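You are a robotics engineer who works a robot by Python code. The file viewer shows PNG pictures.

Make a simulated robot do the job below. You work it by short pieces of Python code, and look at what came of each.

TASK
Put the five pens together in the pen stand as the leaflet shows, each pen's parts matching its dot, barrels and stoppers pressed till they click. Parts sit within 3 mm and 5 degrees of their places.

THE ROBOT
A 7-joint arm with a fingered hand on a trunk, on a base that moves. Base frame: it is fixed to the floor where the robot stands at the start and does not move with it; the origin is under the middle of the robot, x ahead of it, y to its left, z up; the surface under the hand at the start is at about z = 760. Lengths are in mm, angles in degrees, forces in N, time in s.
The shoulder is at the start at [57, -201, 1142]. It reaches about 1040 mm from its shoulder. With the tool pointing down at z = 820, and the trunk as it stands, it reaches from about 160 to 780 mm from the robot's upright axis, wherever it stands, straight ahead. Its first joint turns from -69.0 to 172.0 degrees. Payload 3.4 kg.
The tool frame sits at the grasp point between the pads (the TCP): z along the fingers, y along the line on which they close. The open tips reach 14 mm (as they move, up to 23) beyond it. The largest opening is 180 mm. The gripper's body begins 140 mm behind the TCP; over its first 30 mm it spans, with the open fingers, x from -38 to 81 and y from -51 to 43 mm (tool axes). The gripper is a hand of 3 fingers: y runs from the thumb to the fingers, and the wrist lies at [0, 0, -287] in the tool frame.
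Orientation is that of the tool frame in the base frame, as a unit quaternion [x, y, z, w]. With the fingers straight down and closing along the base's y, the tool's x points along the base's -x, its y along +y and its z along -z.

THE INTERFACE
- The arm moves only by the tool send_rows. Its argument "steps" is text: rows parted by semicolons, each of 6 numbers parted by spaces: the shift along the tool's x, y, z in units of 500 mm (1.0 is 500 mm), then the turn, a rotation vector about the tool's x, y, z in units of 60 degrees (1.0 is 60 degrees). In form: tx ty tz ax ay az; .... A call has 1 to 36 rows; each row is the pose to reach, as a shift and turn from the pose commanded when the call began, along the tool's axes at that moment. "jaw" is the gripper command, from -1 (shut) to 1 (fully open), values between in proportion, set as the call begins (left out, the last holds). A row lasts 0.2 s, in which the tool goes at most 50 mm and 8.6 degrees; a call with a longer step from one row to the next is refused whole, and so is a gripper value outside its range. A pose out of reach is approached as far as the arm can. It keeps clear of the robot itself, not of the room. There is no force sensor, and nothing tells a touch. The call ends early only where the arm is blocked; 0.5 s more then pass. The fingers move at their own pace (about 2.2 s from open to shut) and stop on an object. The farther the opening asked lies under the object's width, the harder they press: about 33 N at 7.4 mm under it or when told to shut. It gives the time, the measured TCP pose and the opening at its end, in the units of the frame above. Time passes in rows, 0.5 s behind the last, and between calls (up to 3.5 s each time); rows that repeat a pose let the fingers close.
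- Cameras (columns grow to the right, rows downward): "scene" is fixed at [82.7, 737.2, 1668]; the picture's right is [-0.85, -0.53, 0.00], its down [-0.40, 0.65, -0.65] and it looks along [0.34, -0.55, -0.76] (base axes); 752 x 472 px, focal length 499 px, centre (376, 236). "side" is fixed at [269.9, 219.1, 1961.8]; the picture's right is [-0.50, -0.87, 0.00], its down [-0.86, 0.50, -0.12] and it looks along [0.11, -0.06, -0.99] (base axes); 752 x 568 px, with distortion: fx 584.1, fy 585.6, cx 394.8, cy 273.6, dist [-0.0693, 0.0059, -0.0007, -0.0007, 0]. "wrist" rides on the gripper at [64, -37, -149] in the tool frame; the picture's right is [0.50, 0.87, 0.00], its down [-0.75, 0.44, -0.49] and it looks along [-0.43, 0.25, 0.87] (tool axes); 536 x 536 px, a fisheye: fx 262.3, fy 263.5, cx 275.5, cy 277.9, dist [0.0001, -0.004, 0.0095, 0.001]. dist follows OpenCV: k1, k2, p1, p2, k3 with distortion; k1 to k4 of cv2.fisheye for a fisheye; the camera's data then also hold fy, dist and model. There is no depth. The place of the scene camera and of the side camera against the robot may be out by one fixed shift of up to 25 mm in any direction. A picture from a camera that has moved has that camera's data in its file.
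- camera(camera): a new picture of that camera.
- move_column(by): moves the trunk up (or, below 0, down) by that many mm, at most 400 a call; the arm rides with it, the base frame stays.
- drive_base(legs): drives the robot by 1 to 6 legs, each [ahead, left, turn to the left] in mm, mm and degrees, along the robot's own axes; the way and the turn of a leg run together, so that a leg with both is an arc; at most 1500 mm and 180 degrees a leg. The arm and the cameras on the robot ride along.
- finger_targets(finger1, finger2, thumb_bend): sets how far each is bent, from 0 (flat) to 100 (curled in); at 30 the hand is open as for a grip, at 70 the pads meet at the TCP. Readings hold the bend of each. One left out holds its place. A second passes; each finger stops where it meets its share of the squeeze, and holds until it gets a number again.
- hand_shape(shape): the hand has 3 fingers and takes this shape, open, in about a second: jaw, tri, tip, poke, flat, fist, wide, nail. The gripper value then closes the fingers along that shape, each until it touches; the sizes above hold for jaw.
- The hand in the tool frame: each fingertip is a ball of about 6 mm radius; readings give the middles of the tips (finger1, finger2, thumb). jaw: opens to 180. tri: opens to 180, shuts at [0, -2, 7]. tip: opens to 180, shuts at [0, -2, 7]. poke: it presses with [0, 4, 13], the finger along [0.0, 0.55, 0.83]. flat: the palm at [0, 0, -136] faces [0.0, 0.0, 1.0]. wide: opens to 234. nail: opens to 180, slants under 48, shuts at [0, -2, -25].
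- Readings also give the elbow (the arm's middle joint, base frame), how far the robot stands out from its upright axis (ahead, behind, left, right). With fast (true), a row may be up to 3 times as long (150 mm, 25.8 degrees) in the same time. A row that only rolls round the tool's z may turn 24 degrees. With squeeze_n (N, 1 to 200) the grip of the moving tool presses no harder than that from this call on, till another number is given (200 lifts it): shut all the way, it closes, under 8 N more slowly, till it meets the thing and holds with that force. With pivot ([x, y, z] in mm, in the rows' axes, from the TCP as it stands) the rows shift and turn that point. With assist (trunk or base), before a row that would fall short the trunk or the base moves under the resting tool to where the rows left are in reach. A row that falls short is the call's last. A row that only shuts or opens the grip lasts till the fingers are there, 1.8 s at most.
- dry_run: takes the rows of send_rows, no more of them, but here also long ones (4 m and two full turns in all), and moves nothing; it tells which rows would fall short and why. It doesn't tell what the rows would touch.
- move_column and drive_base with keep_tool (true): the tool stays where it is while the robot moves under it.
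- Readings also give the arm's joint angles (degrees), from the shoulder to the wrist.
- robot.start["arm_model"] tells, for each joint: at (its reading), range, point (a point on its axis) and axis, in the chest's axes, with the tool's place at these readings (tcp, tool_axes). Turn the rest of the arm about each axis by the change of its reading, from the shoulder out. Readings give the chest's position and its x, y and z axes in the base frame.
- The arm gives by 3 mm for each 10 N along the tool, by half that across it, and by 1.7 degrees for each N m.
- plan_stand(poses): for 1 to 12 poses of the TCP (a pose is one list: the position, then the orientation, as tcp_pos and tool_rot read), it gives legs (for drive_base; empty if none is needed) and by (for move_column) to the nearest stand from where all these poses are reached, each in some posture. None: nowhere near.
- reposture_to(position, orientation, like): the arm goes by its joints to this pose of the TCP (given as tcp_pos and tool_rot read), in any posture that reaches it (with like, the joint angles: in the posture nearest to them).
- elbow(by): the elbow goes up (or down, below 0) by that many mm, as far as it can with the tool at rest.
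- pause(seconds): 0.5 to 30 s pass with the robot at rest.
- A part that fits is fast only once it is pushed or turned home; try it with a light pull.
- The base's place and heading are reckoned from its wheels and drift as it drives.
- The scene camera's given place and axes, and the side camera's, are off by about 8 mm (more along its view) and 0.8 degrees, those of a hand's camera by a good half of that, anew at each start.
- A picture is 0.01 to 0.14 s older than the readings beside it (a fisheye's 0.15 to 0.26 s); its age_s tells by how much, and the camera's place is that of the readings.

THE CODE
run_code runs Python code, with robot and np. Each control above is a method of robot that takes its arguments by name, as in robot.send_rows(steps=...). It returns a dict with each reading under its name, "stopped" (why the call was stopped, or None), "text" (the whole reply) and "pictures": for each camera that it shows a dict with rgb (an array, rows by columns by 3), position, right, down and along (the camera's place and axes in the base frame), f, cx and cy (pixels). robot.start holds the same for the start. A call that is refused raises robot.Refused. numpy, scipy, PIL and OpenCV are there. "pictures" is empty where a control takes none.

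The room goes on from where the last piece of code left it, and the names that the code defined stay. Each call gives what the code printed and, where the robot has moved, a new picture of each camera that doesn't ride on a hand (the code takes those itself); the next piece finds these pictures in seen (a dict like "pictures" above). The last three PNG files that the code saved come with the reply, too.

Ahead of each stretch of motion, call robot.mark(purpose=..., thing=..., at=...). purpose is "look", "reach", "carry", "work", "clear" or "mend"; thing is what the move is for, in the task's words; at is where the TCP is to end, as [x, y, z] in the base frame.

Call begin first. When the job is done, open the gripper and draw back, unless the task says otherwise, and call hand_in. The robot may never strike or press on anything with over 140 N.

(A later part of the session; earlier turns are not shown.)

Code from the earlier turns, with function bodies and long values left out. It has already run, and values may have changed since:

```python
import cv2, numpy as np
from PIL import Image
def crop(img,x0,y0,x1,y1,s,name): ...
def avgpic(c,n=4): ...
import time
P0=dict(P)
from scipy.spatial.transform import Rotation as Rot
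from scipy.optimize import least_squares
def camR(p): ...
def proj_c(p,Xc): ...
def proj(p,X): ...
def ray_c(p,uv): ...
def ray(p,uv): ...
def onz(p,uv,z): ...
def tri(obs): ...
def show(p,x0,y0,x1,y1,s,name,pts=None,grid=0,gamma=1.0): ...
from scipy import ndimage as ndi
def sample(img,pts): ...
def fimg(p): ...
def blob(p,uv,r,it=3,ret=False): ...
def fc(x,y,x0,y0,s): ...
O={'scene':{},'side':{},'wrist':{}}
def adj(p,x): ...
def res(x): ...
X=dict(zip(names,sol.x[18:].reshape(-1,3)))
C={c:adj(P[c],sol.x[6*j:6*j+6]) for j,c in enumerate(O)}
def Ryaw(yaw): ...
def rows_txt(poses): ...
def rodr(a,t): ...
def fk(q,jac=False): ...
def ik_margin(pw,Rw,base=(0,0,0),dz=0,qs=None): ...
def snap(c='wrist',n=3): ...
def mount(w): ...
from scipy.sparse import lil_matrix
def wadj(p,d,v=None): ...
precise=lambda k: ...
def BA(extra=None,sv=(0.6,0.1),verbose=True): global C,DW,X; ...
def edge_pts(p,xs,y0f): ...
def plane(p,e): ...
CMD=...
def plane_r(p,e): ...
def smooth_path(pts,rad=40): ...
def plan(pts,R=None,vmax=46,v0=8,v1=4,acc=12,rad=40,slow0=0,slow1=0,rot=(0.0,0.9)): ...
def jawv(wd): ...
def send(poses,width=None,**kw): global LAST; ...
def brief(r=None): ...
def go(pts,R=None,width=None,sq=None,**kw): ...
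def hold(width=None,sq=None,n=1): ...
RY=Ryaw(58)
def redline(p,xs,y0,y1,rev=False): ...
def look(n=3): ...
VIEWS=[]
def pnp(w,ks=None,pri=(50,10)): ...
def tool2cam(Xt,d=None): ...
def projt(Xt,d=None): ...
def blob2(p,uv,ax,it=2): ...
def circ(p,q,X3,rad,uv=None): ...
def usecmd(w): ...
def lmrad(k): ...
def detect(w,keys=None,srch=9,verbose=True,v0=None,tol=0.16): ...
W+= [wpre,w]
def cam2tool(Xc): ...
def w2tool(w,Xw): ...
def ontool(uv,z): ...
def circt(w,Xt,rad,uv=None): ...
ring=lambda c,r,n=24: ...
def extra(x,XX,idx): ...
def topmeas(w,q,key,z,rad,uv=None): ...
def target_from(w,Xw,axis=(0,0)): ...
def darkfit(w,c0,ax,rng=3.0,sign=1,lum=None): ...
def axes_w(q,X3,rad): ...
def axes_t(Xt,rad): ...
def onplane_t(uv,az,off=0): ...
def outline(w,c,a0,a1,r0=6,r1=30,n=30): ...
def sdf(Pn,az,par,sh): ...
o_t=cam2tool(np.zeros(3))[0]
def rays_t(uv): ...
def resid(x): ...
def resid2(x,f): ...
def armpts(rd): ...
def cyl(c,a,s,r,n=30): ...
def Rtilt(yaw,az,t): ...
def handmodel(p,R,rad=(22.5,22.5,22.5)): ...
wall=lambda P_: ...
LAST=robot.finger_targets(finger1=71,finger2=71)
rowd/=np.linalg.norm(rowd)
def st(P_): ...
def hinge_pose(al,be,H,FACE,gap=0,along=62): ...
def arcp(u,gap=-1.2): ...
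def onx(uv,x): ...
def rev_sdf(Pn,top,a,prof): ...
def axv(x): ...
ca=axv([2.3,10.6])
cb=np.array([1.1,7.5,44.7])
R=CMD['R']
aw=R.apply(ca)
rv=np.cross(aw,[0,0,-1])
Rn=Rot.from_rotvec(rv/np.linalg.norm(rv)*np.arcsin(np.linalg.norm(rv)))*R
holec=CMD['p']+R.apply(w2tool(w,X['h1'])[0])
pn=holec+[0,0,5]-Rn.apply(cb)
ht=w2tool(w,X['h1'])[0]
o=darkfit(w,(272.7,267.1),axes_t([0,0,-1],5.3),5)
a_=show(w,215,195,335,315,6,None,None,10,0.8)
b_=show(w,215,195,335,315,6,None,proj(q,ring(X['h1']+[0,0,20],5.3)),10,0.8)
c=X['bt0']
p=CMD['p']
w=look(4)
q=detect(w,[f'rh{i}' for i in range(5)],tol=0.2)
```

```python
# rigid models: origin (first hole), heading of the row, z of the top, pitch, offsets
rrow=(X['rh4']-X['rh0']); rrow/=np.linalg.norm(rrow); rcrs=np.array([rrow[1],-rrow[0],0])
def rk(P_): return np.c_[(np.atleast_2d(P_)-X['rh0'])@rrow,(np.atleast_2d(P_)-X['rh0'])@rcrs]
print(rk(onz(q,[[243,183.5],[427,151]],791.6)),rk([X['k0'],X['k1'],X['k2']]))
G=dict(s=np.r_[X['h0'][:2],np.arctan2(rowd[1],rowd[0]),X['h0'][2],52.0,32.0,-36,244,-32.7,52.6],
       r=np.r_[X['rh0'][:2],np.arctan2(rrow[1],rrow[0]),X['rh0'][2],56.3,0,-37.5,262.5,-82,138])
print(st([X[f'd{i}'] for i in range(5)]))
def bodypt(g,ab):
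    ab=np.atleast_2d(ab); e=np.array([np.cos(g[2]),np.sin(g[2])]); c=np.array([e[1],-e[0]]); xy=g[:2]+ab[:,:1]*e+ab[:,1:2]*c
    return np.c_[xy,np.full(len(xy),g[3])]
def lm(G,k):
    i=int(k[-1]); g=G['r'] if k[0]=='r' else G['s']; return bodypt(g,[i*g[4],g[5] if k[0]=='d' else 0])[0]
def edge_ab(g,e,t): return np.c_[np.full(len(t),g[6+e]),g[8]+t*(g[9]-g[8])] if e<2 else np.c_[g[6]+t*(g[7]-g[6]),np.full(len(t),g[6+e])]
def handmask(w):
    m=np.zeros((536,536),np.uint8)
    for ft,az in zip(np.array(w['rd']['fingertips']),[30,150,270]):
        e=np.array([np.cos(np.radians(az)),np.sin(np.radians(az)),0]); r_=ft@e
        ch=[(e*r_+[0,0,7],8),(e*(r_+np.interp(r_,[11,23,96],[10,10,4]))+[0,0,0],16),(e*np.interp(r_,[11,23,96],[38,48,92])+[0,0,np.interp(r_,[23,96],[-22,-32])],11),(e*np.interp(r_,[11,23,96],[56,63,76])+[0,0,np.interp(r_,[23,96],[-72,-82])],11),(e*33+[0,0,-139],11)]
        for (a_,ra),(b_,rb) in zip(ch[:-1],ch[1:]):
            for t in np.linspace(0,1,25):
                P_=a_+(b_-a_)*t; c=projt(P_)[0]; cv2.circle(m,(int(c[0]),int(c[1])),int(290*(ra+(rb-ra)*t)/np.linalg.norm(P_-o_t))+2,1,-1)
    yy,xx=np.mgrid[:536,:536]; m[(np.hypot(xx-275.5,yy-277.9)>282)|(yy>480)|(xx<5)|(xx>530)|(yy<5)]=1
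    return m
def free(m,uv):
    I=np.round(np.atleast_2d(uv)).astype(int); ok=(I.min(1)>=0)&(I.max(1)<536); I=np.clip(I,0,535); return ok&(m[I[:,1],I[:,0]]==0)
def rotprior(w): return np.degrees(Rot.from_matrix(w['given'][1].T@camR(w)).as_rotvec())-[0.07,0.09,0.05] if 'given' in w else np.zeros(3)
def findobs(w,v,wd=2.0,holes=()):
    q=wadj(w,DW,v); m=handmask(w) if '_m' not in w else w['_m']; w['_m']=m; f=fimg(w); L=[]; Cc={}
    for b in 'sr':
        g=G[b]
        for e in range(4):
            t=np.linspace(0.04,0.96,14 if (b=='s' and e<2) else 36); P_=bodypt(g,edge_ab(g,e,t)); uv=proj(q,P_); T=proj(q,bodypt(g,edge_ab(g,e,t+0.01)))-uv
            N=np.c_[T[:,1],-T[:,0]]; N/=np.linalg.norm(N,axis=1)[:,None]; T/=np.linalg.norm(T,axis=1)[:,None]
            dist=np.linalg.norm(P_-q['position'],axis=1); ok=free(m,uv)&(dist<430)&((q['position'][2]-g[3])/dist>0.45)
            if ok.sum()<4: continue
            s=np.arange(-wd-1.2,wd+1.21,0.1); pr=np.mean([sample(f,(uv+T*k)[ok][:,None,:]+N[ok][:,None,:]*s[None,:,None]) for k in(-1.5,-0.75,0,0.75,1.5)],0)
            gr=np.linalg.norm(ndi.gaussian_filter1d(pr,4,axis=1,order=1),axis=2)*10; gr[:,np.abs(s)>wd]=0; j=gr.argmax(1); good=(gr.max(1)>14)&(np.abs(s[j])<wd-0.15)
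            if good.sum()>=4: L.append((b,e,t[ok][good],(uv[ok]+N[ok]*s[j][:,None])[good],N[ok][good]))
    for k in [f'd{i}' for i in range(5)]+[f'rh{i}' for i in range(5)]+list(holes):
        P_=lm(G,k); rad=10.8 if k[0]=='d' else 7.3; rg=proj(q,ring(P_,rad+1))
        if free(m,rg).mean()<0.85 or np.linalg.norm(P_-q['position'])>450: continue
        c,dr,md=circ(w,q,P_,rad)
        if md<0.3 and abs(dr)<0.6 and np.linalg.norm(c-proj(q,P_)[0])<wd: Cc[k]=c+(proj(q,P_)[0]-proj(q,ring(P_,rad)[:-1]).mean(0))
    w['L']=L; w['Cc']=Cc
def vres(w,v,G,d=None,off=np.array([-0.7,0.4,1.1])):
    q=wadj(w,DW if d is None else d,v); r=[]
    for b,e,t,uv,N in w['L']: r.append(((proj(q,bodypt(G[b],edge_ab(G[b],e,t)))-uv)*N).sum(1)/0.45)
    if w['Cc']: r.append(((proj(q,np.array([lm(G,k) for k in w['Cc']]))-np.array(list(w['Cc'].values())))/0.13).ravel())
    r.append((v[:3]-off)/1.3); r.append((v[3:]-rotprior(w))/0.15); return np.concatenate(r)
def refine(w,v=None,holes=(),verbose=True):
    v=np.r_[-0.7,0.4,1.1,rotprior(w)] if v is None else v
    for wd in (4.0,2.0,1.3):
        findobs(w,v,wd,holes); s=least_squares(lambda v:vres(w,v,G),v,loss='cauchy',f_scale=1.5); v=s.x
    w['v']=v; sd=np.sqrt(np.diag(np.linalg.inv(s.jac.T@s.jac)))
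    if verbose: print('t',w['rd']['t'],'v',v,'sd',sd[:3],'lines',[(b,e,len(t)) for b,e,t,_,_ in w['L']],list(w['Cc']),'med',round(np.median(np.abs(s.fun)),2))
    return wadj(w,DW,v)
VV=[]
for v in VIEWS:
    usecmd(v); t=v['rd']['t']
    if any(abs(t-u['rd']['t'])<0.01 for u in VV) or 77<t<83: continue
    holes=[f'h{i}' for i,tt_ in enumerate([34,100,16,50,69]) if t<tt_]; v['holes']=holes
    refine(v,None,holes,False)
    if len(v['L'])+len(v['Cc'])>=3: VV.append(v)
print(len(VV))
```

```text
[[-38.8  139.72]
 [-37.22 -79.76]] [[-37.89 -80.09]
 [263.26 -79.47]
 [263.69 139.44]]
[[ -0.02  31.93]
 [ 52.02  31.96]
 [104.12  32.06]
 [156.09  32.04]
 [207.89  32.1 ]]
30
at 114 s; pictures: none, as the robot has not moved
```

```python
G['r'][6:]=[-38,263.4,-79.8,139.5]
def globalfit(VV,fitd=True):
    global DW
    n=len(VV); d0=DW.copy()
    def unpack(x): return dict(s=x[:10],r=x[10:20]),x[20:26],x[26:29]
    def res(x):
        g,d,off=unpack(x); r=[vres(v,x[29+6*j:35+6*j],g,d,off) for j,v in enumerate(VV)]
        r.append(np.r_[x[15]/0.01,(projt([0,0.2,7],d)[0]-[275.05,261.4])/0.2,(d[:3]-d0[:3])/(0.3 if fitd else 0.001),(d[3:]-d0[3:])/(0.15 if fitd else 0.0001),(off-[-0.7,0.4,1.1])/0.05]); return np.concatenate(r)
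    x0=np.r_[G['s'],G['r'],DW,-0.7,0.4,1.1,np.concatenate([v['v'] for v in VV])]
    sp=lil_matrix((len(res(x0)),len(x0)),dtype=int); sp[:,:29]=1; i=0
    for j,v in enumerate(VV): m=len(vres(v,v['v'],G)); sp[i:i+m,29+6*j:35+6*j]=1; i+=m
    from scipy.optimize._numdiff import approx_derivative,group_columns
    grp=group_columns(sp); x=x0
    for it in range(8):
        r=res(x); J=approx_derivative(res,x,method='2-point',abs_step=1e-5,sparsity=(sp,grp)).toarray(); wt=1/np.sqrt(1+(r/1.5)**2)
        x=x-np.linalg.lstsq(J*wt[:,None],r*wt,rcond=None)[0]
    g,DW,off=unpack(x); DW=DW.copy(); G.update({k:v.copy() for k,v in g.items()})
    for j,v in enumerate(VV): v['v']=x[29+6*j:35+6*j].copy()
    print('G',np.round(G['s'],3),np.round(G['r'],3),'DW',DW,'med',np.median(np.abs(res(x))))
t0=time.time()
for v in VV: refine(v,v['v'],v['holes'],False)
globalfit(VV)
for v in VV: findobs(v,v['v'],1.3,v['holes'])
globalfit(VV); print(time.time()-t0)
for v in VV: print(v['rd']['t'],np.round(v['cmd'][0]),v['v'],'tcp',np.array(v['rd']['tcp_pos'])-v['cmd'][0],'cam',v['given'][0]-v['position'],len(v['L']),len(v['Cc']))
```

```text
G [414.07 204.74   2.05 794.94  51.85  32.02 -36.08 243.27 -32.54  52.47] [ 454.8  -279.36    1.79  793.04   56.1     0.    -37.79  262.03  -80.13  140.33] DW [ 0.41 -1.73 -5.52  0.16 -0.05 -0.11] med 0.16671440692647663
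G [414.07 204.77   2.05 794.95  51.87  32.03 -36.05 243.29 -32.55  52.47] [ 454.81 -279.35    1.79  793.08   56.1    -0.    -37.79  262.02  -80.12  140.28] DW [ 0.39 -1.66 -5.52  0.15 -0.06 -0.11] med 0.20549722483037153
64.62530398368835
6.1 [ 708. -108.  840.] [ 0.17 -0.17 -0.13 -0.07 -0.03  0.11] tcp [-0.5  0.   2. ] cam [-1.46  2.38  1.6 ] 2 2
8.3 [ 669. -271.  845.] [-0.07  1.87  1.05  0.17  0.05 -0.  ] tcp [0.6 0.1 1.9] cam [-0.16  0.08  1.  ] 3 4
9.9 [ 670. -274.  800.] [-0.57 -0.21  0.92  0.03  0.08 -0.01] tcp [ 0.2 -0.3  2.7] cam [-0.96  0.78  2.1 ] 2 5
11.4 [ 670. -274.  800.] [-0.71  0.21  1.24  0.06 -0.05 -0.04] tcp [0.4 0.7 3.9] cam [-0.46  0.08  1.5 ] 1 5
16.9 [364. 302. 856.] [-1.05  0.6   1.16 -0.06  0.03 -0.08] tcp [-1.77 -1.    1.4 ] cam [-1.64 -1.22  1.1 ] 4 5
18.8 [367. 297. 812.] [-1.29  0.19  1.67 -0.11  0.05 -0.08] tcp [-1.98 -1.45  1.3 ] cam [-1.94 -0.97  2.  ] 4 4
25.3 [ 392. -423.  848.] [-1.38  0.81  0.4  -0.08  0.01 -0.06] tcp [-0.13 -1.84  1.7 ] cam [ 0.1  -0.46  1.2 ] 2 2
34.2 [415. 205. 850.] [-1.1   0.18  0.14 -0.03  0.06 -0.04] tcp [-2.   -0.84  1.8 ] cam [-1.67 -0.26  1.6 ] 4 4
35.9 [414. 202. 814.] [-0.75 -0.04  2.51  0.01  0.02 -0.02] tcp [-1.41 -1.47  1.77] cam [-1.58 -2.29  2.17] 4 2
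42.0 [ 512. -457.  830.] [-0.56  0.56  3.41 -0.01  0.06  0.03] tcp [2.1 1.  2.5] cam [ 0.94 -1.22  1.4 ] 2 3
43.8 [ 514. -456.  799.] [-1.68  0.22  0.78 -0.03 -0.04 -0.09] tcp [-1.81 -1.59  2.87] cam [-0.27 -0.71  1.87] 2 3
44.8 [ 514. -456.  799.] [-1.56  0.43  0.97 -0.01 -0.06 -0.07] tcp [-1.71 -1.19  3.07] cam [-0.17 -0.41  2.07] 2 3
50.8 [343. 343. 850.] [-1.99  0.32  1.67 -0.07 -0.02 -0.07] tcp [-3.32 -2.14  3.6 ] cam [-4.18  0.04  3.5 ] 4 4
52.6 [345. 340. 812.] [-1.42  1.03  1.24 -0.04 -0.   -0.07] tcp [-2.18  0.04  3.25] cam [-2.94  0.02  1.35] 4 2
59.9 [ 402. -493.  828.] [-0.51  0.99  1.21 -0.08 -0.05 -0.03] tcp [ 1.1 -1.6  2.7] cam [ 0.84 -0.92  1.2 ] 2 1
69.4 [319. 389. 851.] [-0.88  0.42  1.42 -0.02  0.04 -0.05] tcp [-3.06 -2.04  1.9 ] cam [-3.32 -0.26  1.  ] 2 5
70.9 [319. 389. 813.] [-1.11 -0.35  2.53  0.03 -0.02 -0.04] tcp [-2.53 -1.85  2.68] cam [-2.39  0.03  0.88] 3 4
72.1 [319. 389. 813.] [-0.92 -0.44 -0.36 -0.02 -0.02 -0.05] tcp [-2.53 -2.25  2.48] cam [-2.39 -0.17  0.68] 3 3
86.3 [520. 115. 774.] [-0.08  0.33  1.47 -0.06  0.51  0.26] tcp [-2.  -0.4  3.7] cam [-0.66 -0.55  2.42] 5 2
87.2 [520. 115. 774.] [-0.92  0.66  0.67 -0.15 -0.16  0.27] tcp [-0.8  0.1  1.6] cam [-1.46  0.15  0.92] 5 2
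91.5 [557. 101. 797.] [-1.38  0.34  2.85 -0.08 -0.07 -0.15] tcp [-0.48  0.62  2.5 ] cam [-1.33  0.08  1.6 ] 4 0
93.8 [554. 102. 773.] [-0.55  0.86  0.89 -0.18 -0.08  0.16] tcp [0.11 0.52 2.7 ] cam [-2.44  0.48  1.8 ] 3 0
98.1 [466. 294. 815.] [ 0.41  0.53  0.75  0.03 -0.02  0.07] tcp [-1.79  0.34  2.31] cam [-2.32 -0.54  0.83] 4 0
100.2 [454. 288. 821.] [ 0.9   0.61 -0.56  0.08  0.11  0.06] tcp [-1.9  -0.16  1.51] cam [-2.03  0.23  0.59] 4 0
102.3 [444. 283. 823.] [-2.   -0.54  0.39  0.45 -0.84  0.14] tcp [-1.03  0.01  3.  ] cam [-1.54  0.73  0.6 ] 4 2
105.6 [391. 250. 851.] [ 0.15  0.42  1.68 -0.03  0.25  0.08] tcp [-0.49 -1.    2.4 ] cam [-0.3   0.71  0.5 ] 5 3
106.7 [390. 250. 842.] [-0.19  0.47  1.54 -0.28  0.31  0.03] tcp [-1.8  -0.27  3.49] cam [-0.37 -0.73  1.77] 4 2
108.6 [391. 251. 816.] [0.17 0.98 0.55 0.01 0.27 0.1 ] tcp [-1.05  0.89  2.09] cam [-0.72  0.03  0.97] 4 3
110.1 [391. 251. 816.] [ 0.51  0.76 -0.18 -0.01  0.29  0.08] tcp [-0.95  0.89  1.89] cam [-0.62 -0.07  0.77] 4 3
114.4 [ 566. -254.  924.] [-0.25  0.17  3.76  0.09 -0.09  0.43] tcp [ 0.66 -0.37  1.5 ] cam [ 0.8  -0.59  1.5 ] 3 1
at 114 s; pictures: none, as the robot has not moved
```

```python
for k in list(X):
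    if lmrad(k): X[k]=lm(G,k)
ZS=G['s'][3]; ZR=G['r'][3]
rowd=np.array([np.cos(G['s'][2]),np.sin(G['s'][2]),0]); crs=np.array([rowd[1],-rowd[0],0]); rrow=np.array([np.cos(G['r'][2]),np.sin(G['r'][2]),0]); rcrs=np.array([rrow[1],-rrow[0],0])
for c in ['scene','side']:
    ks=[k for k in O[c] if lmrad(k)]
    s=least_squares(lambda x:(proj(adj(P0[c],x),np.array([X[k] for k in ks]))-np.array([O[c][k] for k in ks])).ravel(),np.zeros(6),loss='soft_l1',f_scale=0.1); C[c]=adj(P0[c],s.x); print(c,s.x,np.std(s.fun))
for v in W[:2]:
    v['v'],e=pnp(v,[k for k in v['obs'] if lmrad(k)],pri=(10,0.3)); print(v['v'])
def ringfit(w,c0,ax_in,ax_out,rng=3):
    f=fimg(w); ang=np.linspace(0,2*np.pi,48,endpoint=False); U=np.c_[np.cos(ang),np.sin(ang)]; Di=U@ax_in.T; Do=U@ax_out.T; Ui=Di/np.linalg.norm(Di,axis=1)[:,None]
    L=lambda P_:sample(f,P_).mean(-1); sq=lambda g:np.sign(g)*np.sqrt(np.abs(g))
    sc=lambda c:np.mean(sq(L(c+Di+Ui*0.7)-L(c+Di-Ui*0.7)))+np.mean(sq(L(c+Do-Ui*0.7)-L(c+Do+Ui*0.7)))
    best=max(((sc(np.array(c0)+[dx,dy]),dx,dy) for dx in np.arange(-rng,rng+.01,0.5) for dy in np.arange(-rng,rng+.01,0.5)))
    from scipy.optimize import minimize
    x0=np.array(c0)+best[1:]; s=minimize(lambda x:-sc(x),x0,method='Nelder-Mead',options=dict(xatol=0.01,fatol=1e-5,initial_simplex=x0+np.vstack([np.zeros(2),0.3*np.eye(2)])))
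    return s.x,-s.fun
w=VIEWS[-1]; tiles=[]
for i in range(5):
    obs=[]; row=[]
    for v in [W[0],W[1],w]:
        q=wadj(v,DW,v['v']); P_=X[f'bt{i}']; c=proj(q,P_)[0]
        if (v is W[0] and i==1) or (v is W[1] and i==0) or (v is w and i==1): row.append(np.zeros((240,240,3),np.uint8)); continue
        o=ringfit(v,c,axes_w(q,P_,3.3),axes_w(q,P_,6.4)); obs.append((q,o[0])); row.append(show(v,c[0]-12,c[1]-12,int(round(c[0]-12))+24,int(round(c[1]-12))+24,10,None,o[0]))
    for c in ['scene','side']:
        if f'bt{i}' in O[c]: obs.append((C[c],O[c][f'bt{i}']))
    r_=tri(obs); print(i,r_[0],rk(r_[0]),r_[1]); tiles.append(np.vstack(row)); X[f'bt{i}']=r_[0]
Image.fromarray(np.hstack(tiles)).save('a.png')
```

```text
scene [ 22.56  -2.87 -21.33   0.64   1.73   0.28] 0.05506885647507125
side [ 22.48  -3.96 -22.61  -0.02  -0.36  -0.24] 0.04870961156519466
[ 2.53  0.76 -0.64 -0.13  0.02 -0.02]
[ 0.18 -2.85 -0.65  0.03 -0.01 -0.05]
0 [ 566.41 -254.12  897.01] [[  0.53 114.42]] [array([0.7, 0.4]), array([-0.8,  0.1]), array([ 0.3, -0.1]), array([ 0.3, -0. ])]
1 [ 552.22 -192.92  902.87] [[ 63.34 113.79]] [array([0.6, 0.6]), array([ 0.4, -0.3])]
2 [ 542.21 -144.35  897.61] [[112.93 114.5 ]] [array([0.5, 0.5]), array([0.5, 0. ]), array([-0.7, -0.3]), array([ 0.5, -0.3])]
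3 [530.46 -89.69 897.76] [[168.84 114.83]] [array([0.1, 0.8]), array([0.1, 0.4]), array([-0.3, -0.2]), array([0.5, 0. ]), array([0.1, 0.2])]
4 [518.28 -34.89 897.37] [[224.98 114.78]] [array([0.3, 0.7]), array([-0.1,  0.3]), array([-0.6,  0. ]), array([0.5, 0.2]), array([0.2, 0.1])]
at 114 s; pictures: a.png
```

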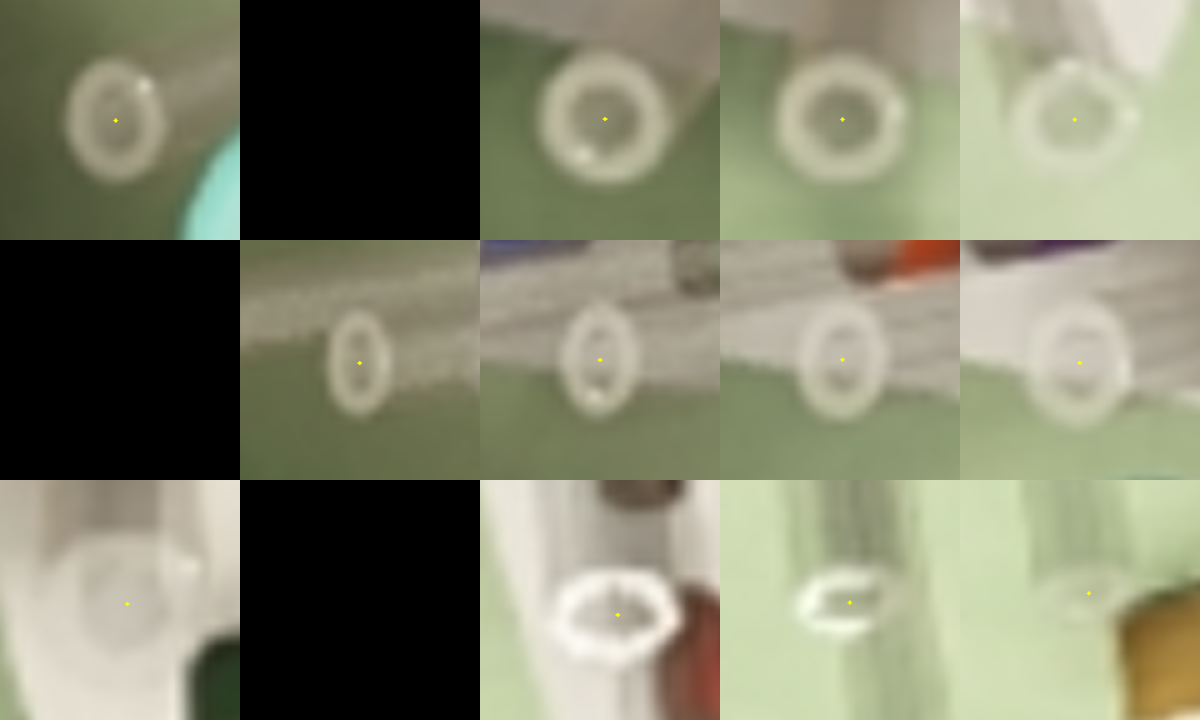

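```python
def plan(pts,R=None,vmax=46,v0=8,v1=0.5,acc=12,rad=40,slow0=0,slow1=0,rot=(0.0,0.9),k1=1.6):
    path=smooth_path([CMD['p']]+list(pts),rad); s=np.r_[0,np.cumsum(np.linalg.norm(np.diff(path,axis=0),axis=1))]; L=s[-1]
    R=CMD['R'] if R is None else R; rv=(R*CMD['R'].inv()).as_rotvec(); ang=np.degrees(np.linalg.norm(rv))
    if L<1e-6: return [(CMD['p'].copy(),R)]
    ss=L*(1-np.linspace(1,0,1500)**2); d=L-ss
    v=np.minimum.reduce([np.full_like(ss,vmax),np.sqrt(v0**2+2*acc*np.maximum(ss-slow0,0)),np.sqrt(9+2*acc*np.maximum(d-slow1,0)),v1+k1*d])
    t=np.r_[0,np.cumsum(np.diff(ss)/(0.5*(v[1:]+v[:-1])))]; n=max(1,int(np.ceil(t[-1])),int(np.ceil(ang*1.5/8/(rot[1]-rot[0]))))
    poses=[]
    for k in range(1,n+1):
        sk=np.interp(t[-1]*k/n,t,ss); u=np.clip((k/n-rot[0])/(rot[1]-rot[0]),0,1); u=u*u*(3-2*u)
        poses.append((np.array([np.interp(sk,s,path[:,j]) for j in range(3)]),Rot.from_rotvec(rv*u)*CMD['R']))
    return poses
ZB=897.9
for i in range(5): X[f'bt{i}']=X['rh0']+rrow*(i*G['r'][4]+0.4)+rcrs*114.5; X[f'bt{i}'][2]=ZB
w=VIEWS[-1]; p,t=target_from(w,X['bt0']); print(p,t)
go([[p[0],p[1],915],[p[0],p[1],ZB-5.5]],rad=4,vmax=12,acc=4,v0=5)
w=look(4); usecmd(w); q=refine(w); t=w2tool(w,X['bt0'])[0]
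o=ringfit(w,projt(t)[0],axes_t(t,3.3),axes_t(t,6.4)); print(t,o,ontool(o[0],t[2]))
a_=show(w,235,205,315,305,9,None,[o[0]],10,1); wb0=w
assert np.linalg.norm(ontool(o[0],t[2])[0,:2])<2
hold(width=0,sq=6,n=2)
w=look(4); usecmd(w); o=ringfit(w,projt(t)[0],axes_t(t,3.3),axes_t(t,6.4),5); print(o,ontool(o[0],t[2]))
Image.fromarray(np.hstack([a_,show(w,235,205,315,305,9,None,[o[0]],10,1)])).save('a.png')
```

```text
[ 567.06 -254.7   924.  ] [-0.1  -1.26 29.98]
t 116.7 cmd [ 567.06 -254.7   892.4 ] tcp-cmd [-0.16 -1.7   1.5 ] rot [ 0.31 -0.09  0.41] w 33.2 tips [[20.4, 10.6, 7.7], [-19.0, 10.9, 7.3], [0.3, -22.8, 6.8]] q [100.4, 67.7, -87.8, 77.5, -90.0, 95.1, 41.6]
t 116.7 v [-0.3  -0.05  0.66  0.13 -0.15  0.38] sd [0.56 0.35 0.47] lines [('r', 0, 36), ('r', 1, 15), ('r', 2, 18), ('r', 3, 9)] ['rh0'] med 0.2
[-0.1   0.19 -4.66] (array([275.62, 269.21]), np.float64(6.169379447647289)) [[ 0.4   0.43 -4.66]]
t 118.3 cmd [ 567.06 -254.7   892.4 ] tcp-cmd [-0.26 -1.3   1.6 ] rot [ 0.31 -0.09  0.41] w 9.8 tips [[10.0, 7.4, 6.7], [-8.2, 5.7, 6.9], [-0.1, -8.3, 7.0]] q [100.4, 67.6, -87.8, 77.6, -90.0, 95.1, 41.6]
(array([277.51, 270.76]), np.float64(12.687957645008126)) [[ 0.03  2.04 -4.66]]
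at 118 s; pictures: scene, side, a.png
```

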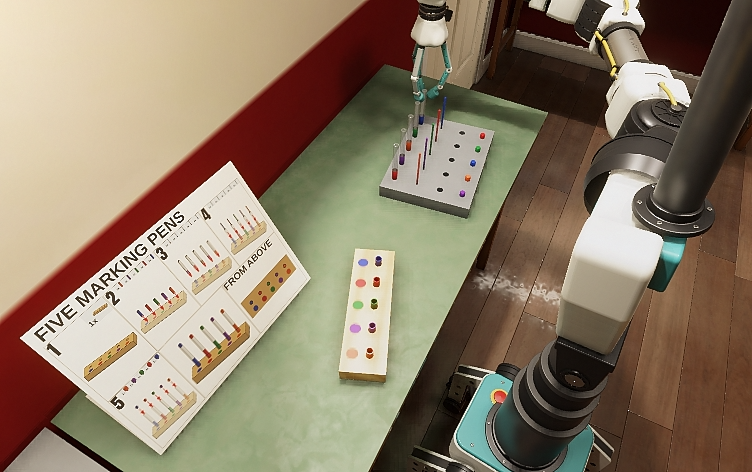

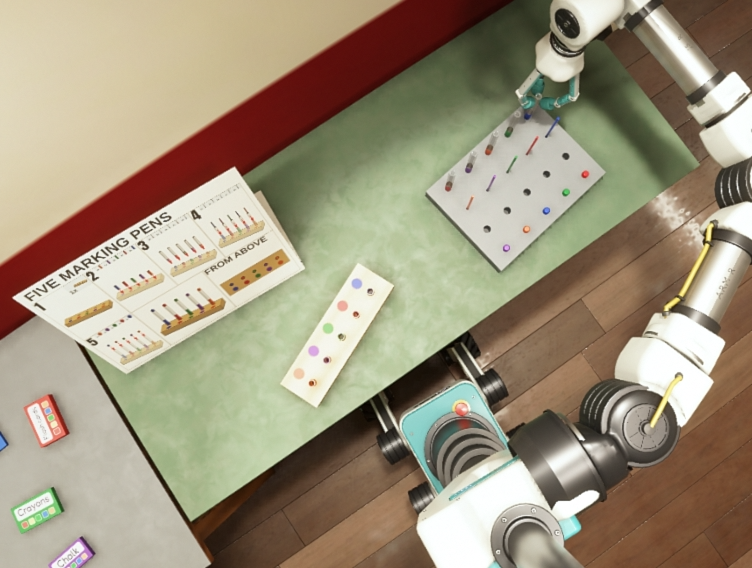

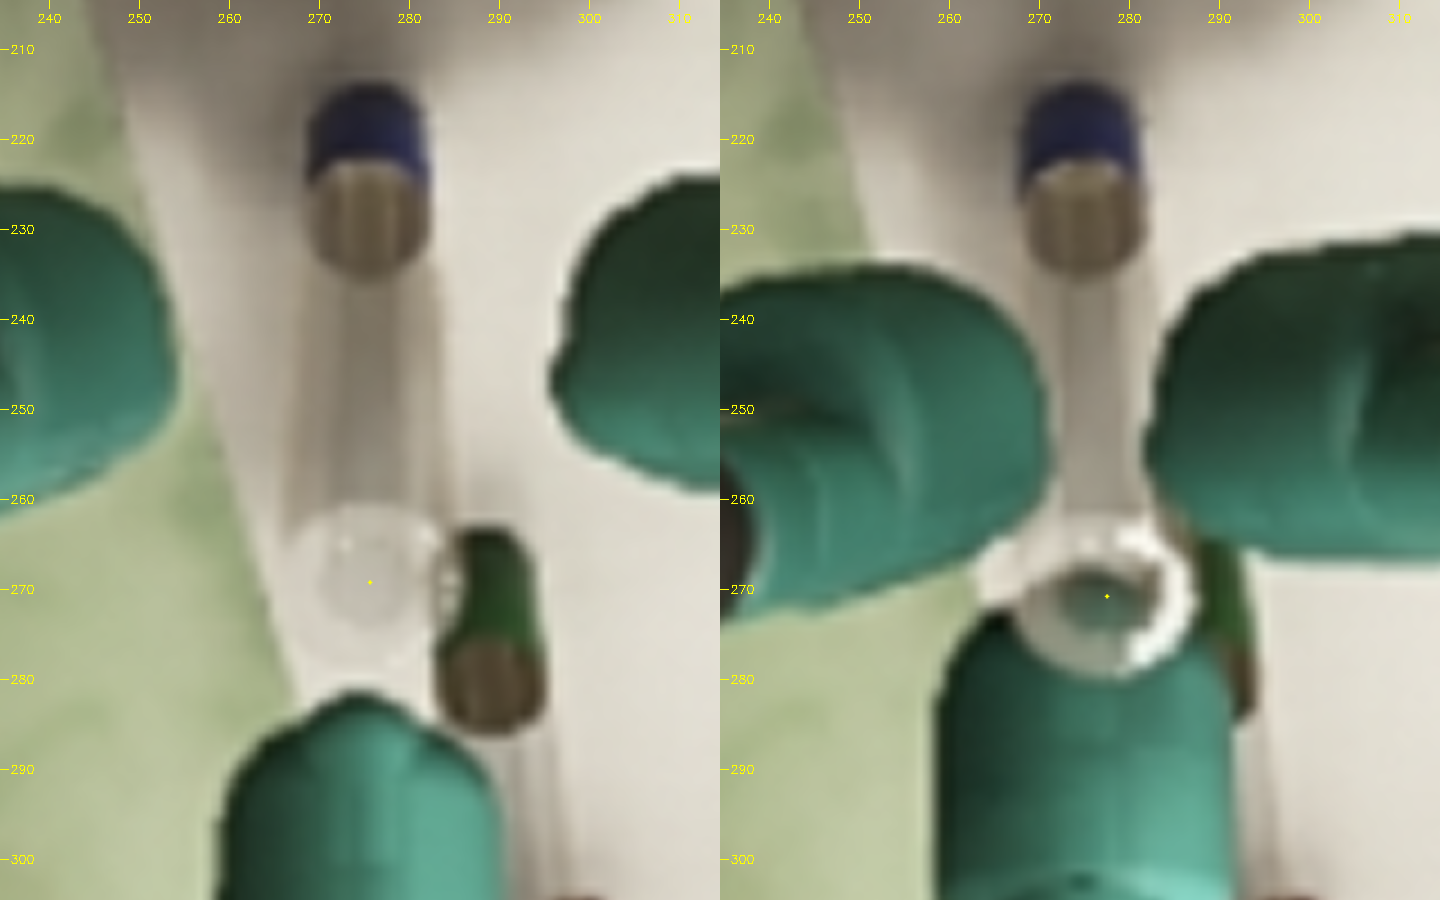

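```python
wb1=w
h=X['h0']+[0.9,-0.2,0]; p=CMD['p']
robot.mark(purpose='carry',thing='blue barrel',at=[h[0],h[1],915])
go([[p[0],p[1],960],[635,-170,978],[570,90,980],[h[0],h[1],982],[h[0],h[1],962]],width=0,sq=25,rad=[25,70,90,18],v0=7,slow0=25,acc=9,vmax=44)
w=look(4); usecmd(w); q=refine(w)
show(w,0,0,536,536,2.2,'a.png',proj(q,np.array([X[k] for k in X])),20,0.9)
show(w,235,185,315,295,11,'b.png',proj(q,[X['h0'],X['h0']+[0,0,20]]),10,0.9)
SC=snap('scene',2); show(SC,350,200,410,290,12,'c.png',None,10,0.8)
```

```text
t 123.4 cmd [414.97 204.57 962.  ] tcp-cmd [-3.17 -0.27  3.4 ] rot [-0.04 -0.16  0.41] w 0.0 tips [[-15.3, 3.1, 1.4], [-0.9, -12.3, 5.0], [0.1, 6.4, 3.5]] q [107.1, 26.8, -83.9, 108.1, -78.5, 97.3, 114.1]
t 123.4 v [-1.32  1.45  1.81 -0.16 -0.02  0.37] sd [0.74 0.53 0.19] lines [('s', 0, 14), ('s', 2, 16), ('s', 3, 12), ('r', 1, 36), ('r', 3, 7)] ['d0', 'd3', 'd4'] med 0.22
at 128 s; pictures: scene, side, a.png, b.png, c.png
```

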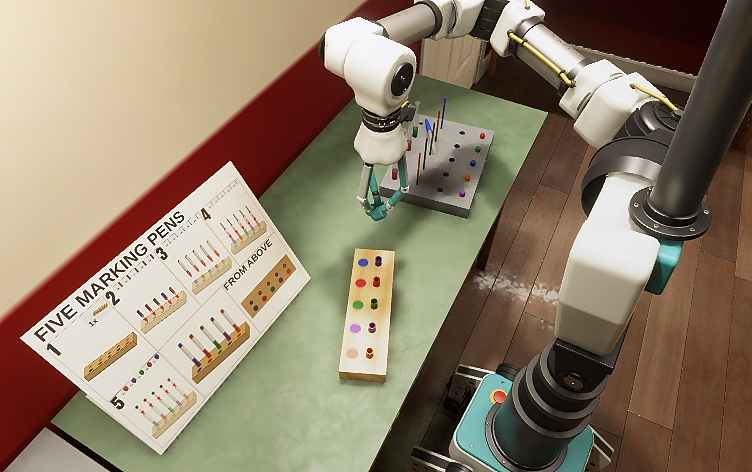

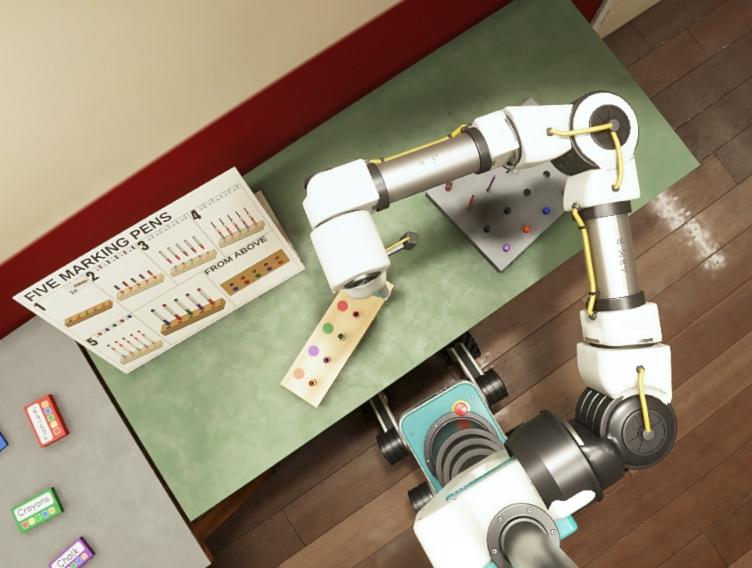

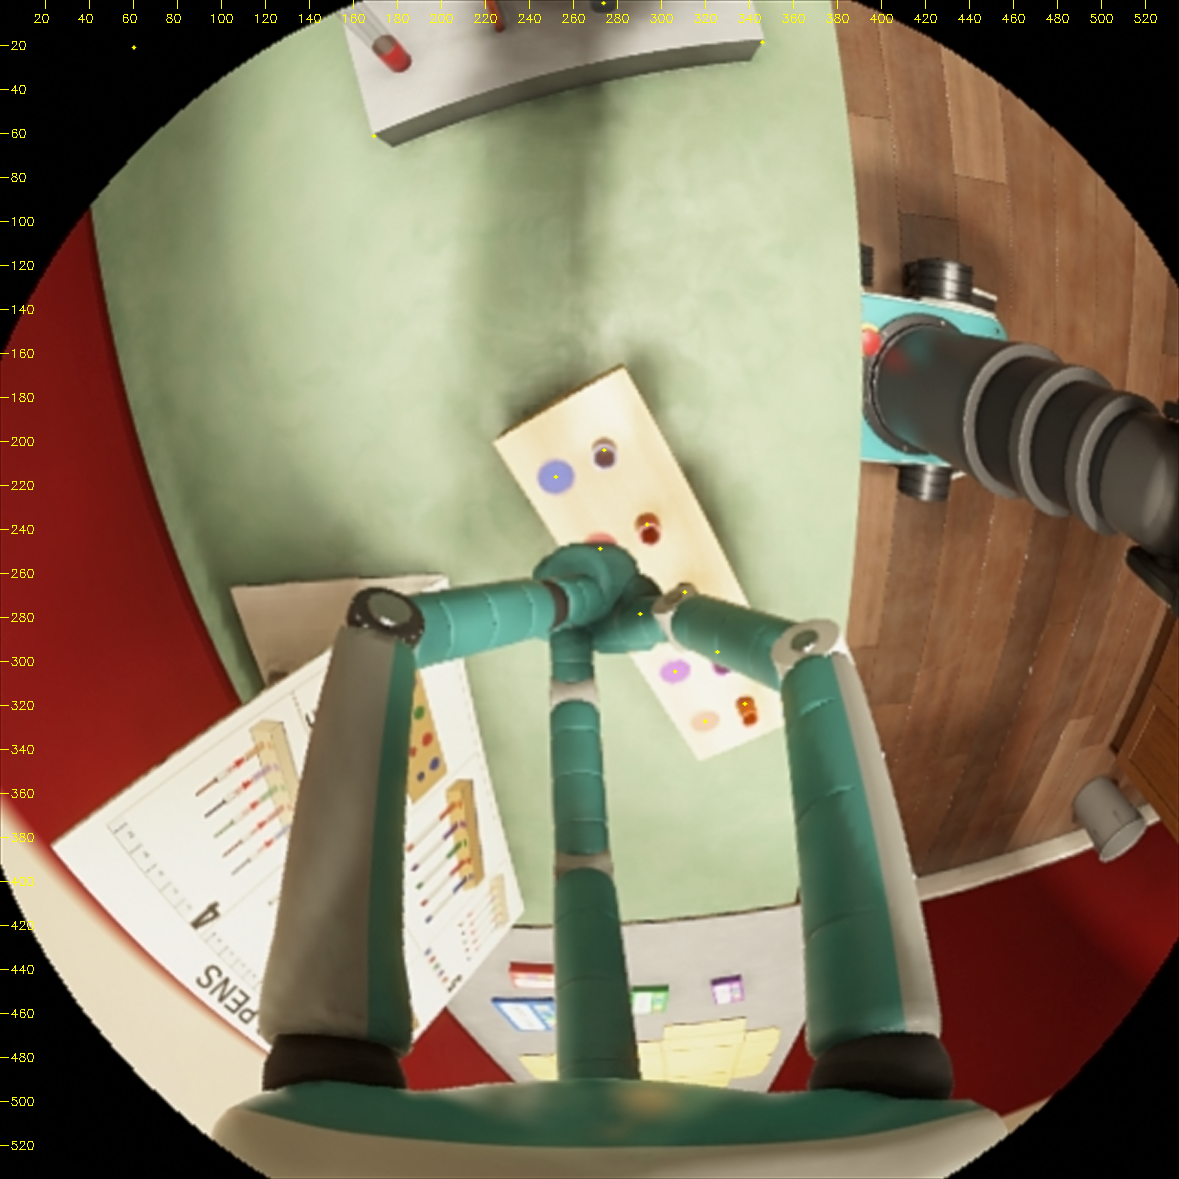

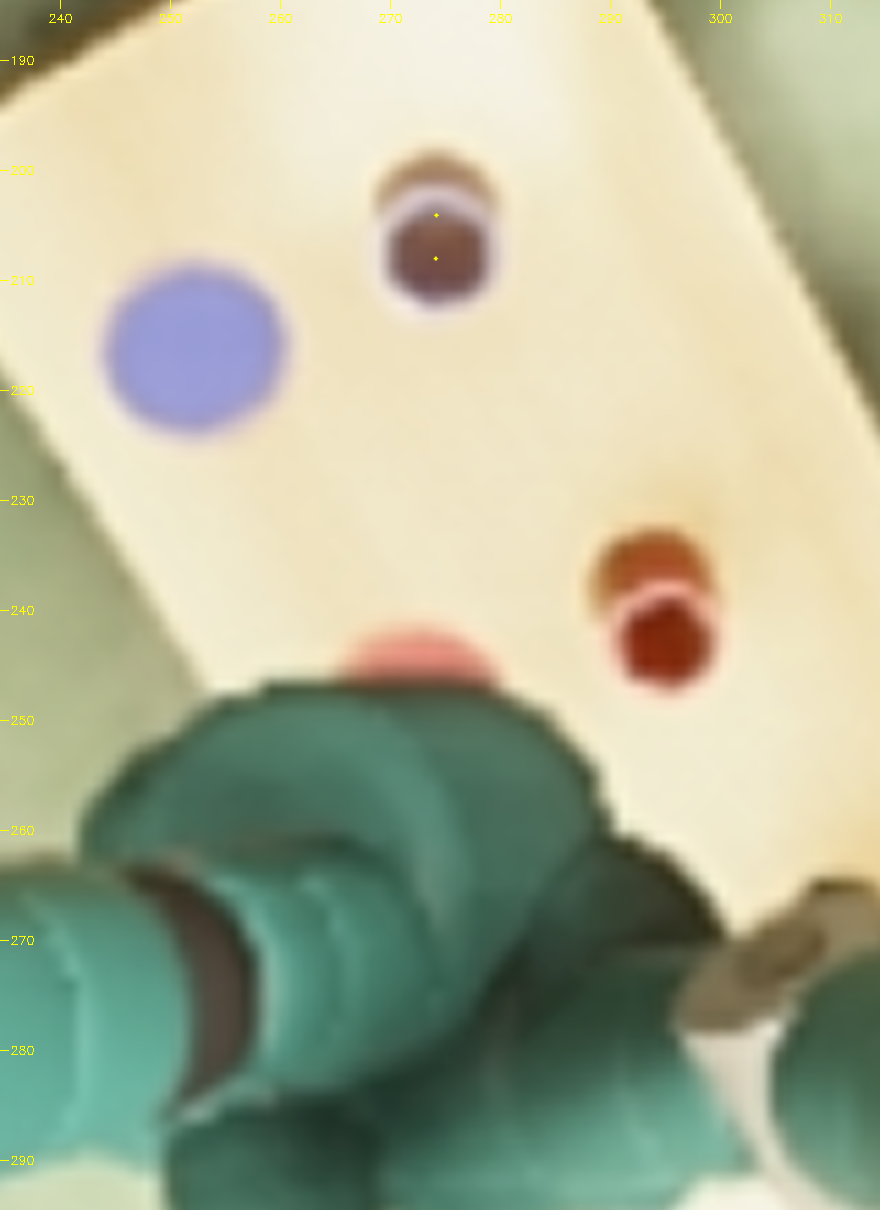

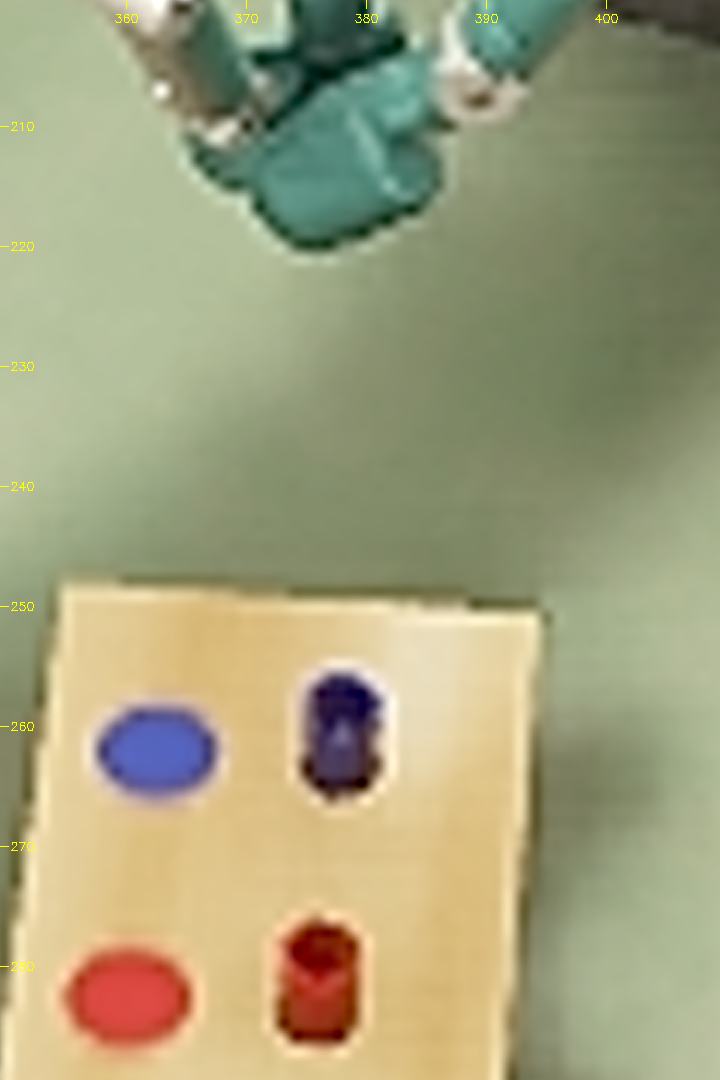

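```python
SC=snap('scene',3); SD=snap('side',3)
show(SC,375,80,505,220,9,'a.png',None,10,0.8)
show(SD,410,80,620,280,6,'b.png',None,10,0.8)
print(LAST['text'])
```

```text
t: 123.4
tcp_pos: [411.8, 204.3, 965.4]
tool_rot: [-0.488, 0.873, -0.001, 0.001]
grip_width: 0.0
shape: jaw
bend: [75.0, 73.0, 71.0]
fingertips: [[-15.3, 3.1, 1.4], [-0.9, -12.3, 5.0], [0.1, 6.4, 3.5]]
joint angles: [107.1, 26.8, -83.9, 108.1, -78.5, 97.3, 114.1]
elbow: [396.3, -147.4, 1205.0]
joints allow a turn about the tool's z of: [60.0, -280.0]
trunk travel left (down, up): [-248.0, 294.0]
robot x, y, heading: [-8.5, 201.1, -0.1]
stands out: [534.0, 270.0, 266.0, 416.0]
chest position: [30.0, 195.1, 1141.3]
chest axes: [[0.9915, 0.0021, -0.1303], [-0.0017, 1.0, 0.003], [0.1303, -0.0027, 0.9915]]
at 133 s; pictures: a.png, b.png
```

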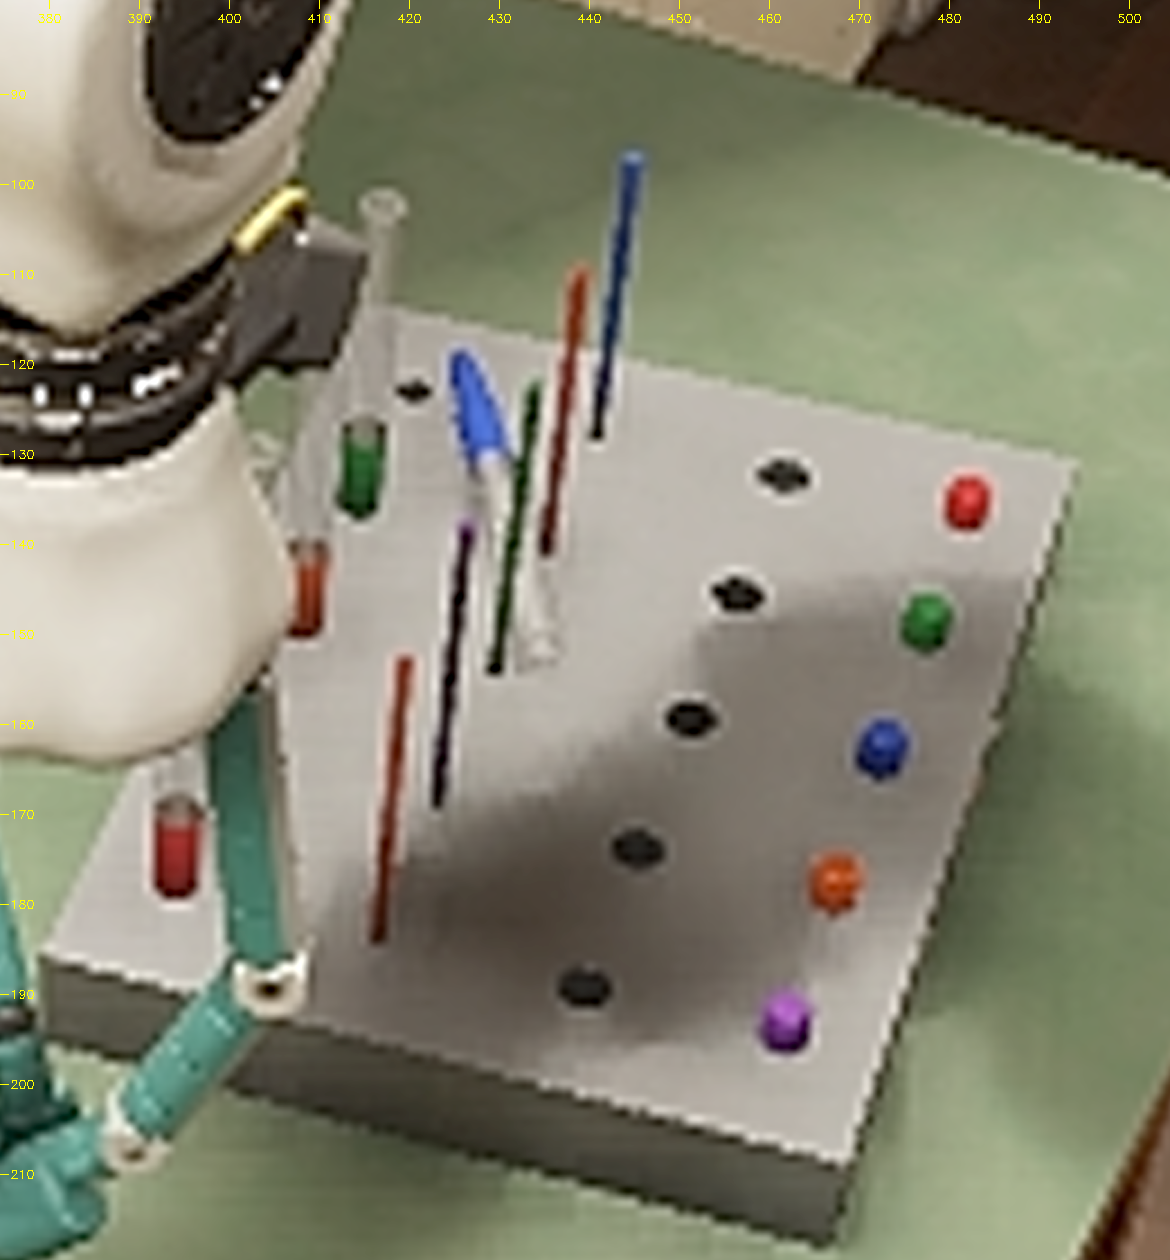

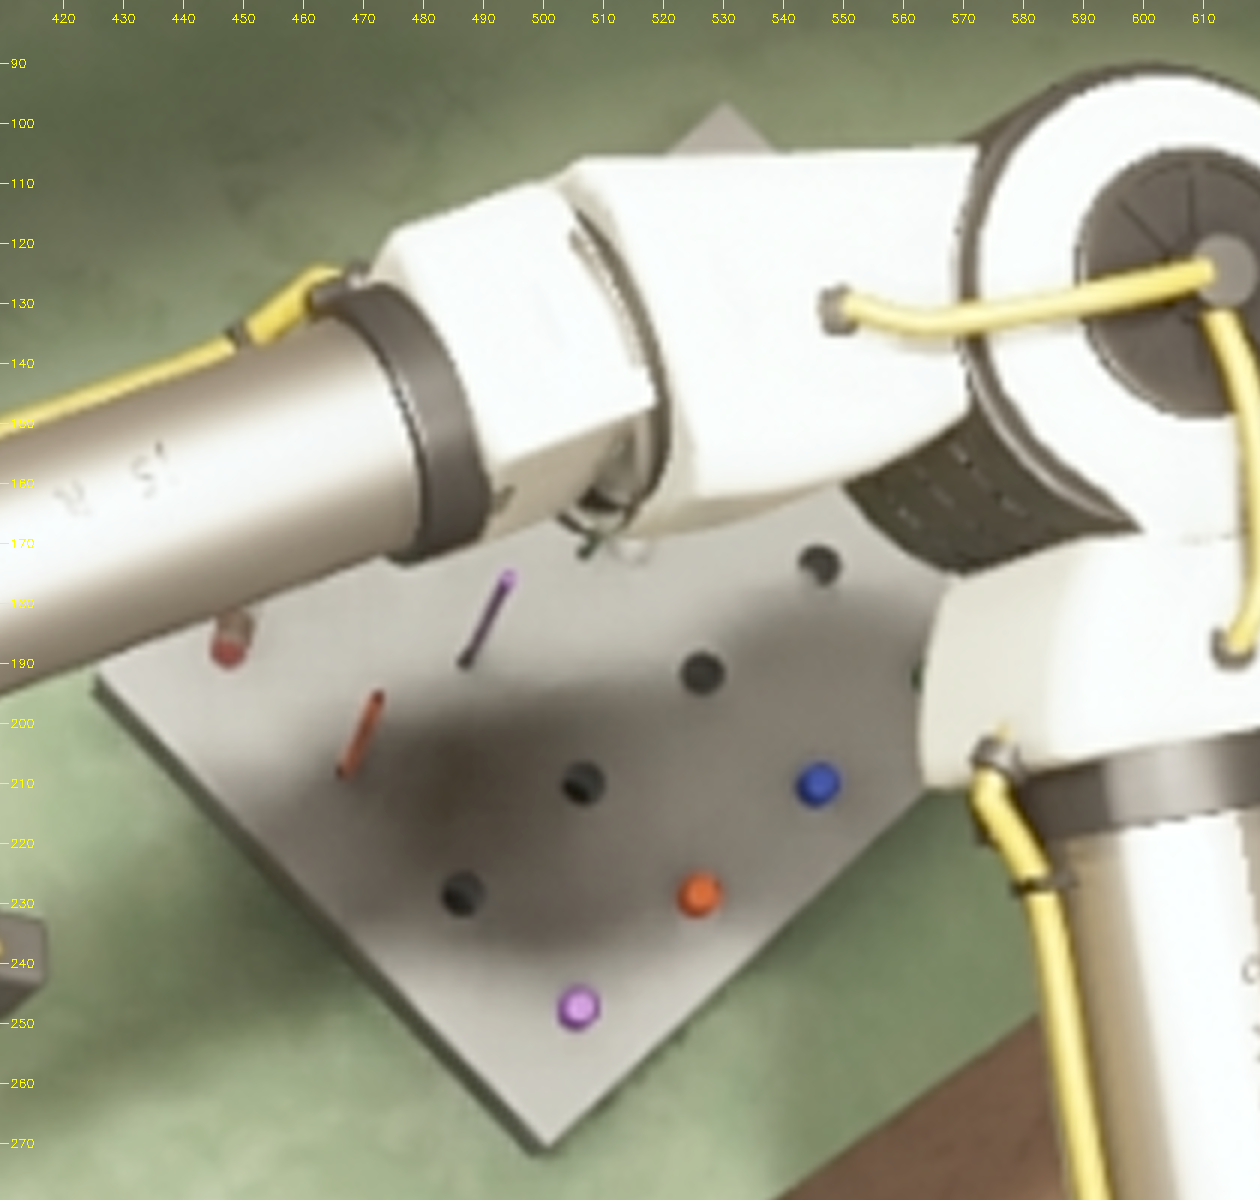

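```python
c=X['bt4']+[0.9,-0.3,0]; p=CMD['p']
robot.mark(purpose='reach',thing='red barrel',at=[c[0],c[1],892])
go([[c[0],c[1],968],[c[0],c[1],922]],width=33,sq=8,rad=[45],v0=6,acc=9,vmax=40)
w=look(4); usecmd(w); q=refine(w); t=w2tool(w,X['bt4'])[0]
o=ringfit(w,projt(t)[0],axes_t(t,3.3),axes_t(t,6.4)); print(t,o,ontool(o[0],t[2]))
show(w,0,0,536,536,2.2,'a.png',proj(q,np.array([X[k] for k in X])),20,0.9)
show(w,200,10,400,170,7,'b.png',None,10,1)
```

```text
t 135.6 cmd [518.95 -35.42 922.  ] tcp-cmd [-0.85 -0.98  3.6 ] rot [-0.04 -0.16  0.41] w 33.3 tips [[20.2, 10.6, 6.4], [-19.7, 12.1, 6.6], [-0.2, -22.9, 6.8]] q [101.4, 55.7, -84.3, 99.6, -86.4, 98.6, 76.0]
t 135.6 v [-1.03 -0.78  4.8   0.06 -0.08  0.44] sd [0.52 0.28 0.23] lines [('s', 0, 14), ('r', 1, 16), ('r', 2, 28), ('r', 3, 34)] ['d0', 'rh1', 'rh2', 'rh3', 'rh4'] med 0.19
[-1.    0.05 28.99] (array([274.93, 249.37]), np.float64(9.548402070827303)) [[-0.58  0.47 28.99]]
at 136 s; pictures: scene, side, a.png, b.png
```

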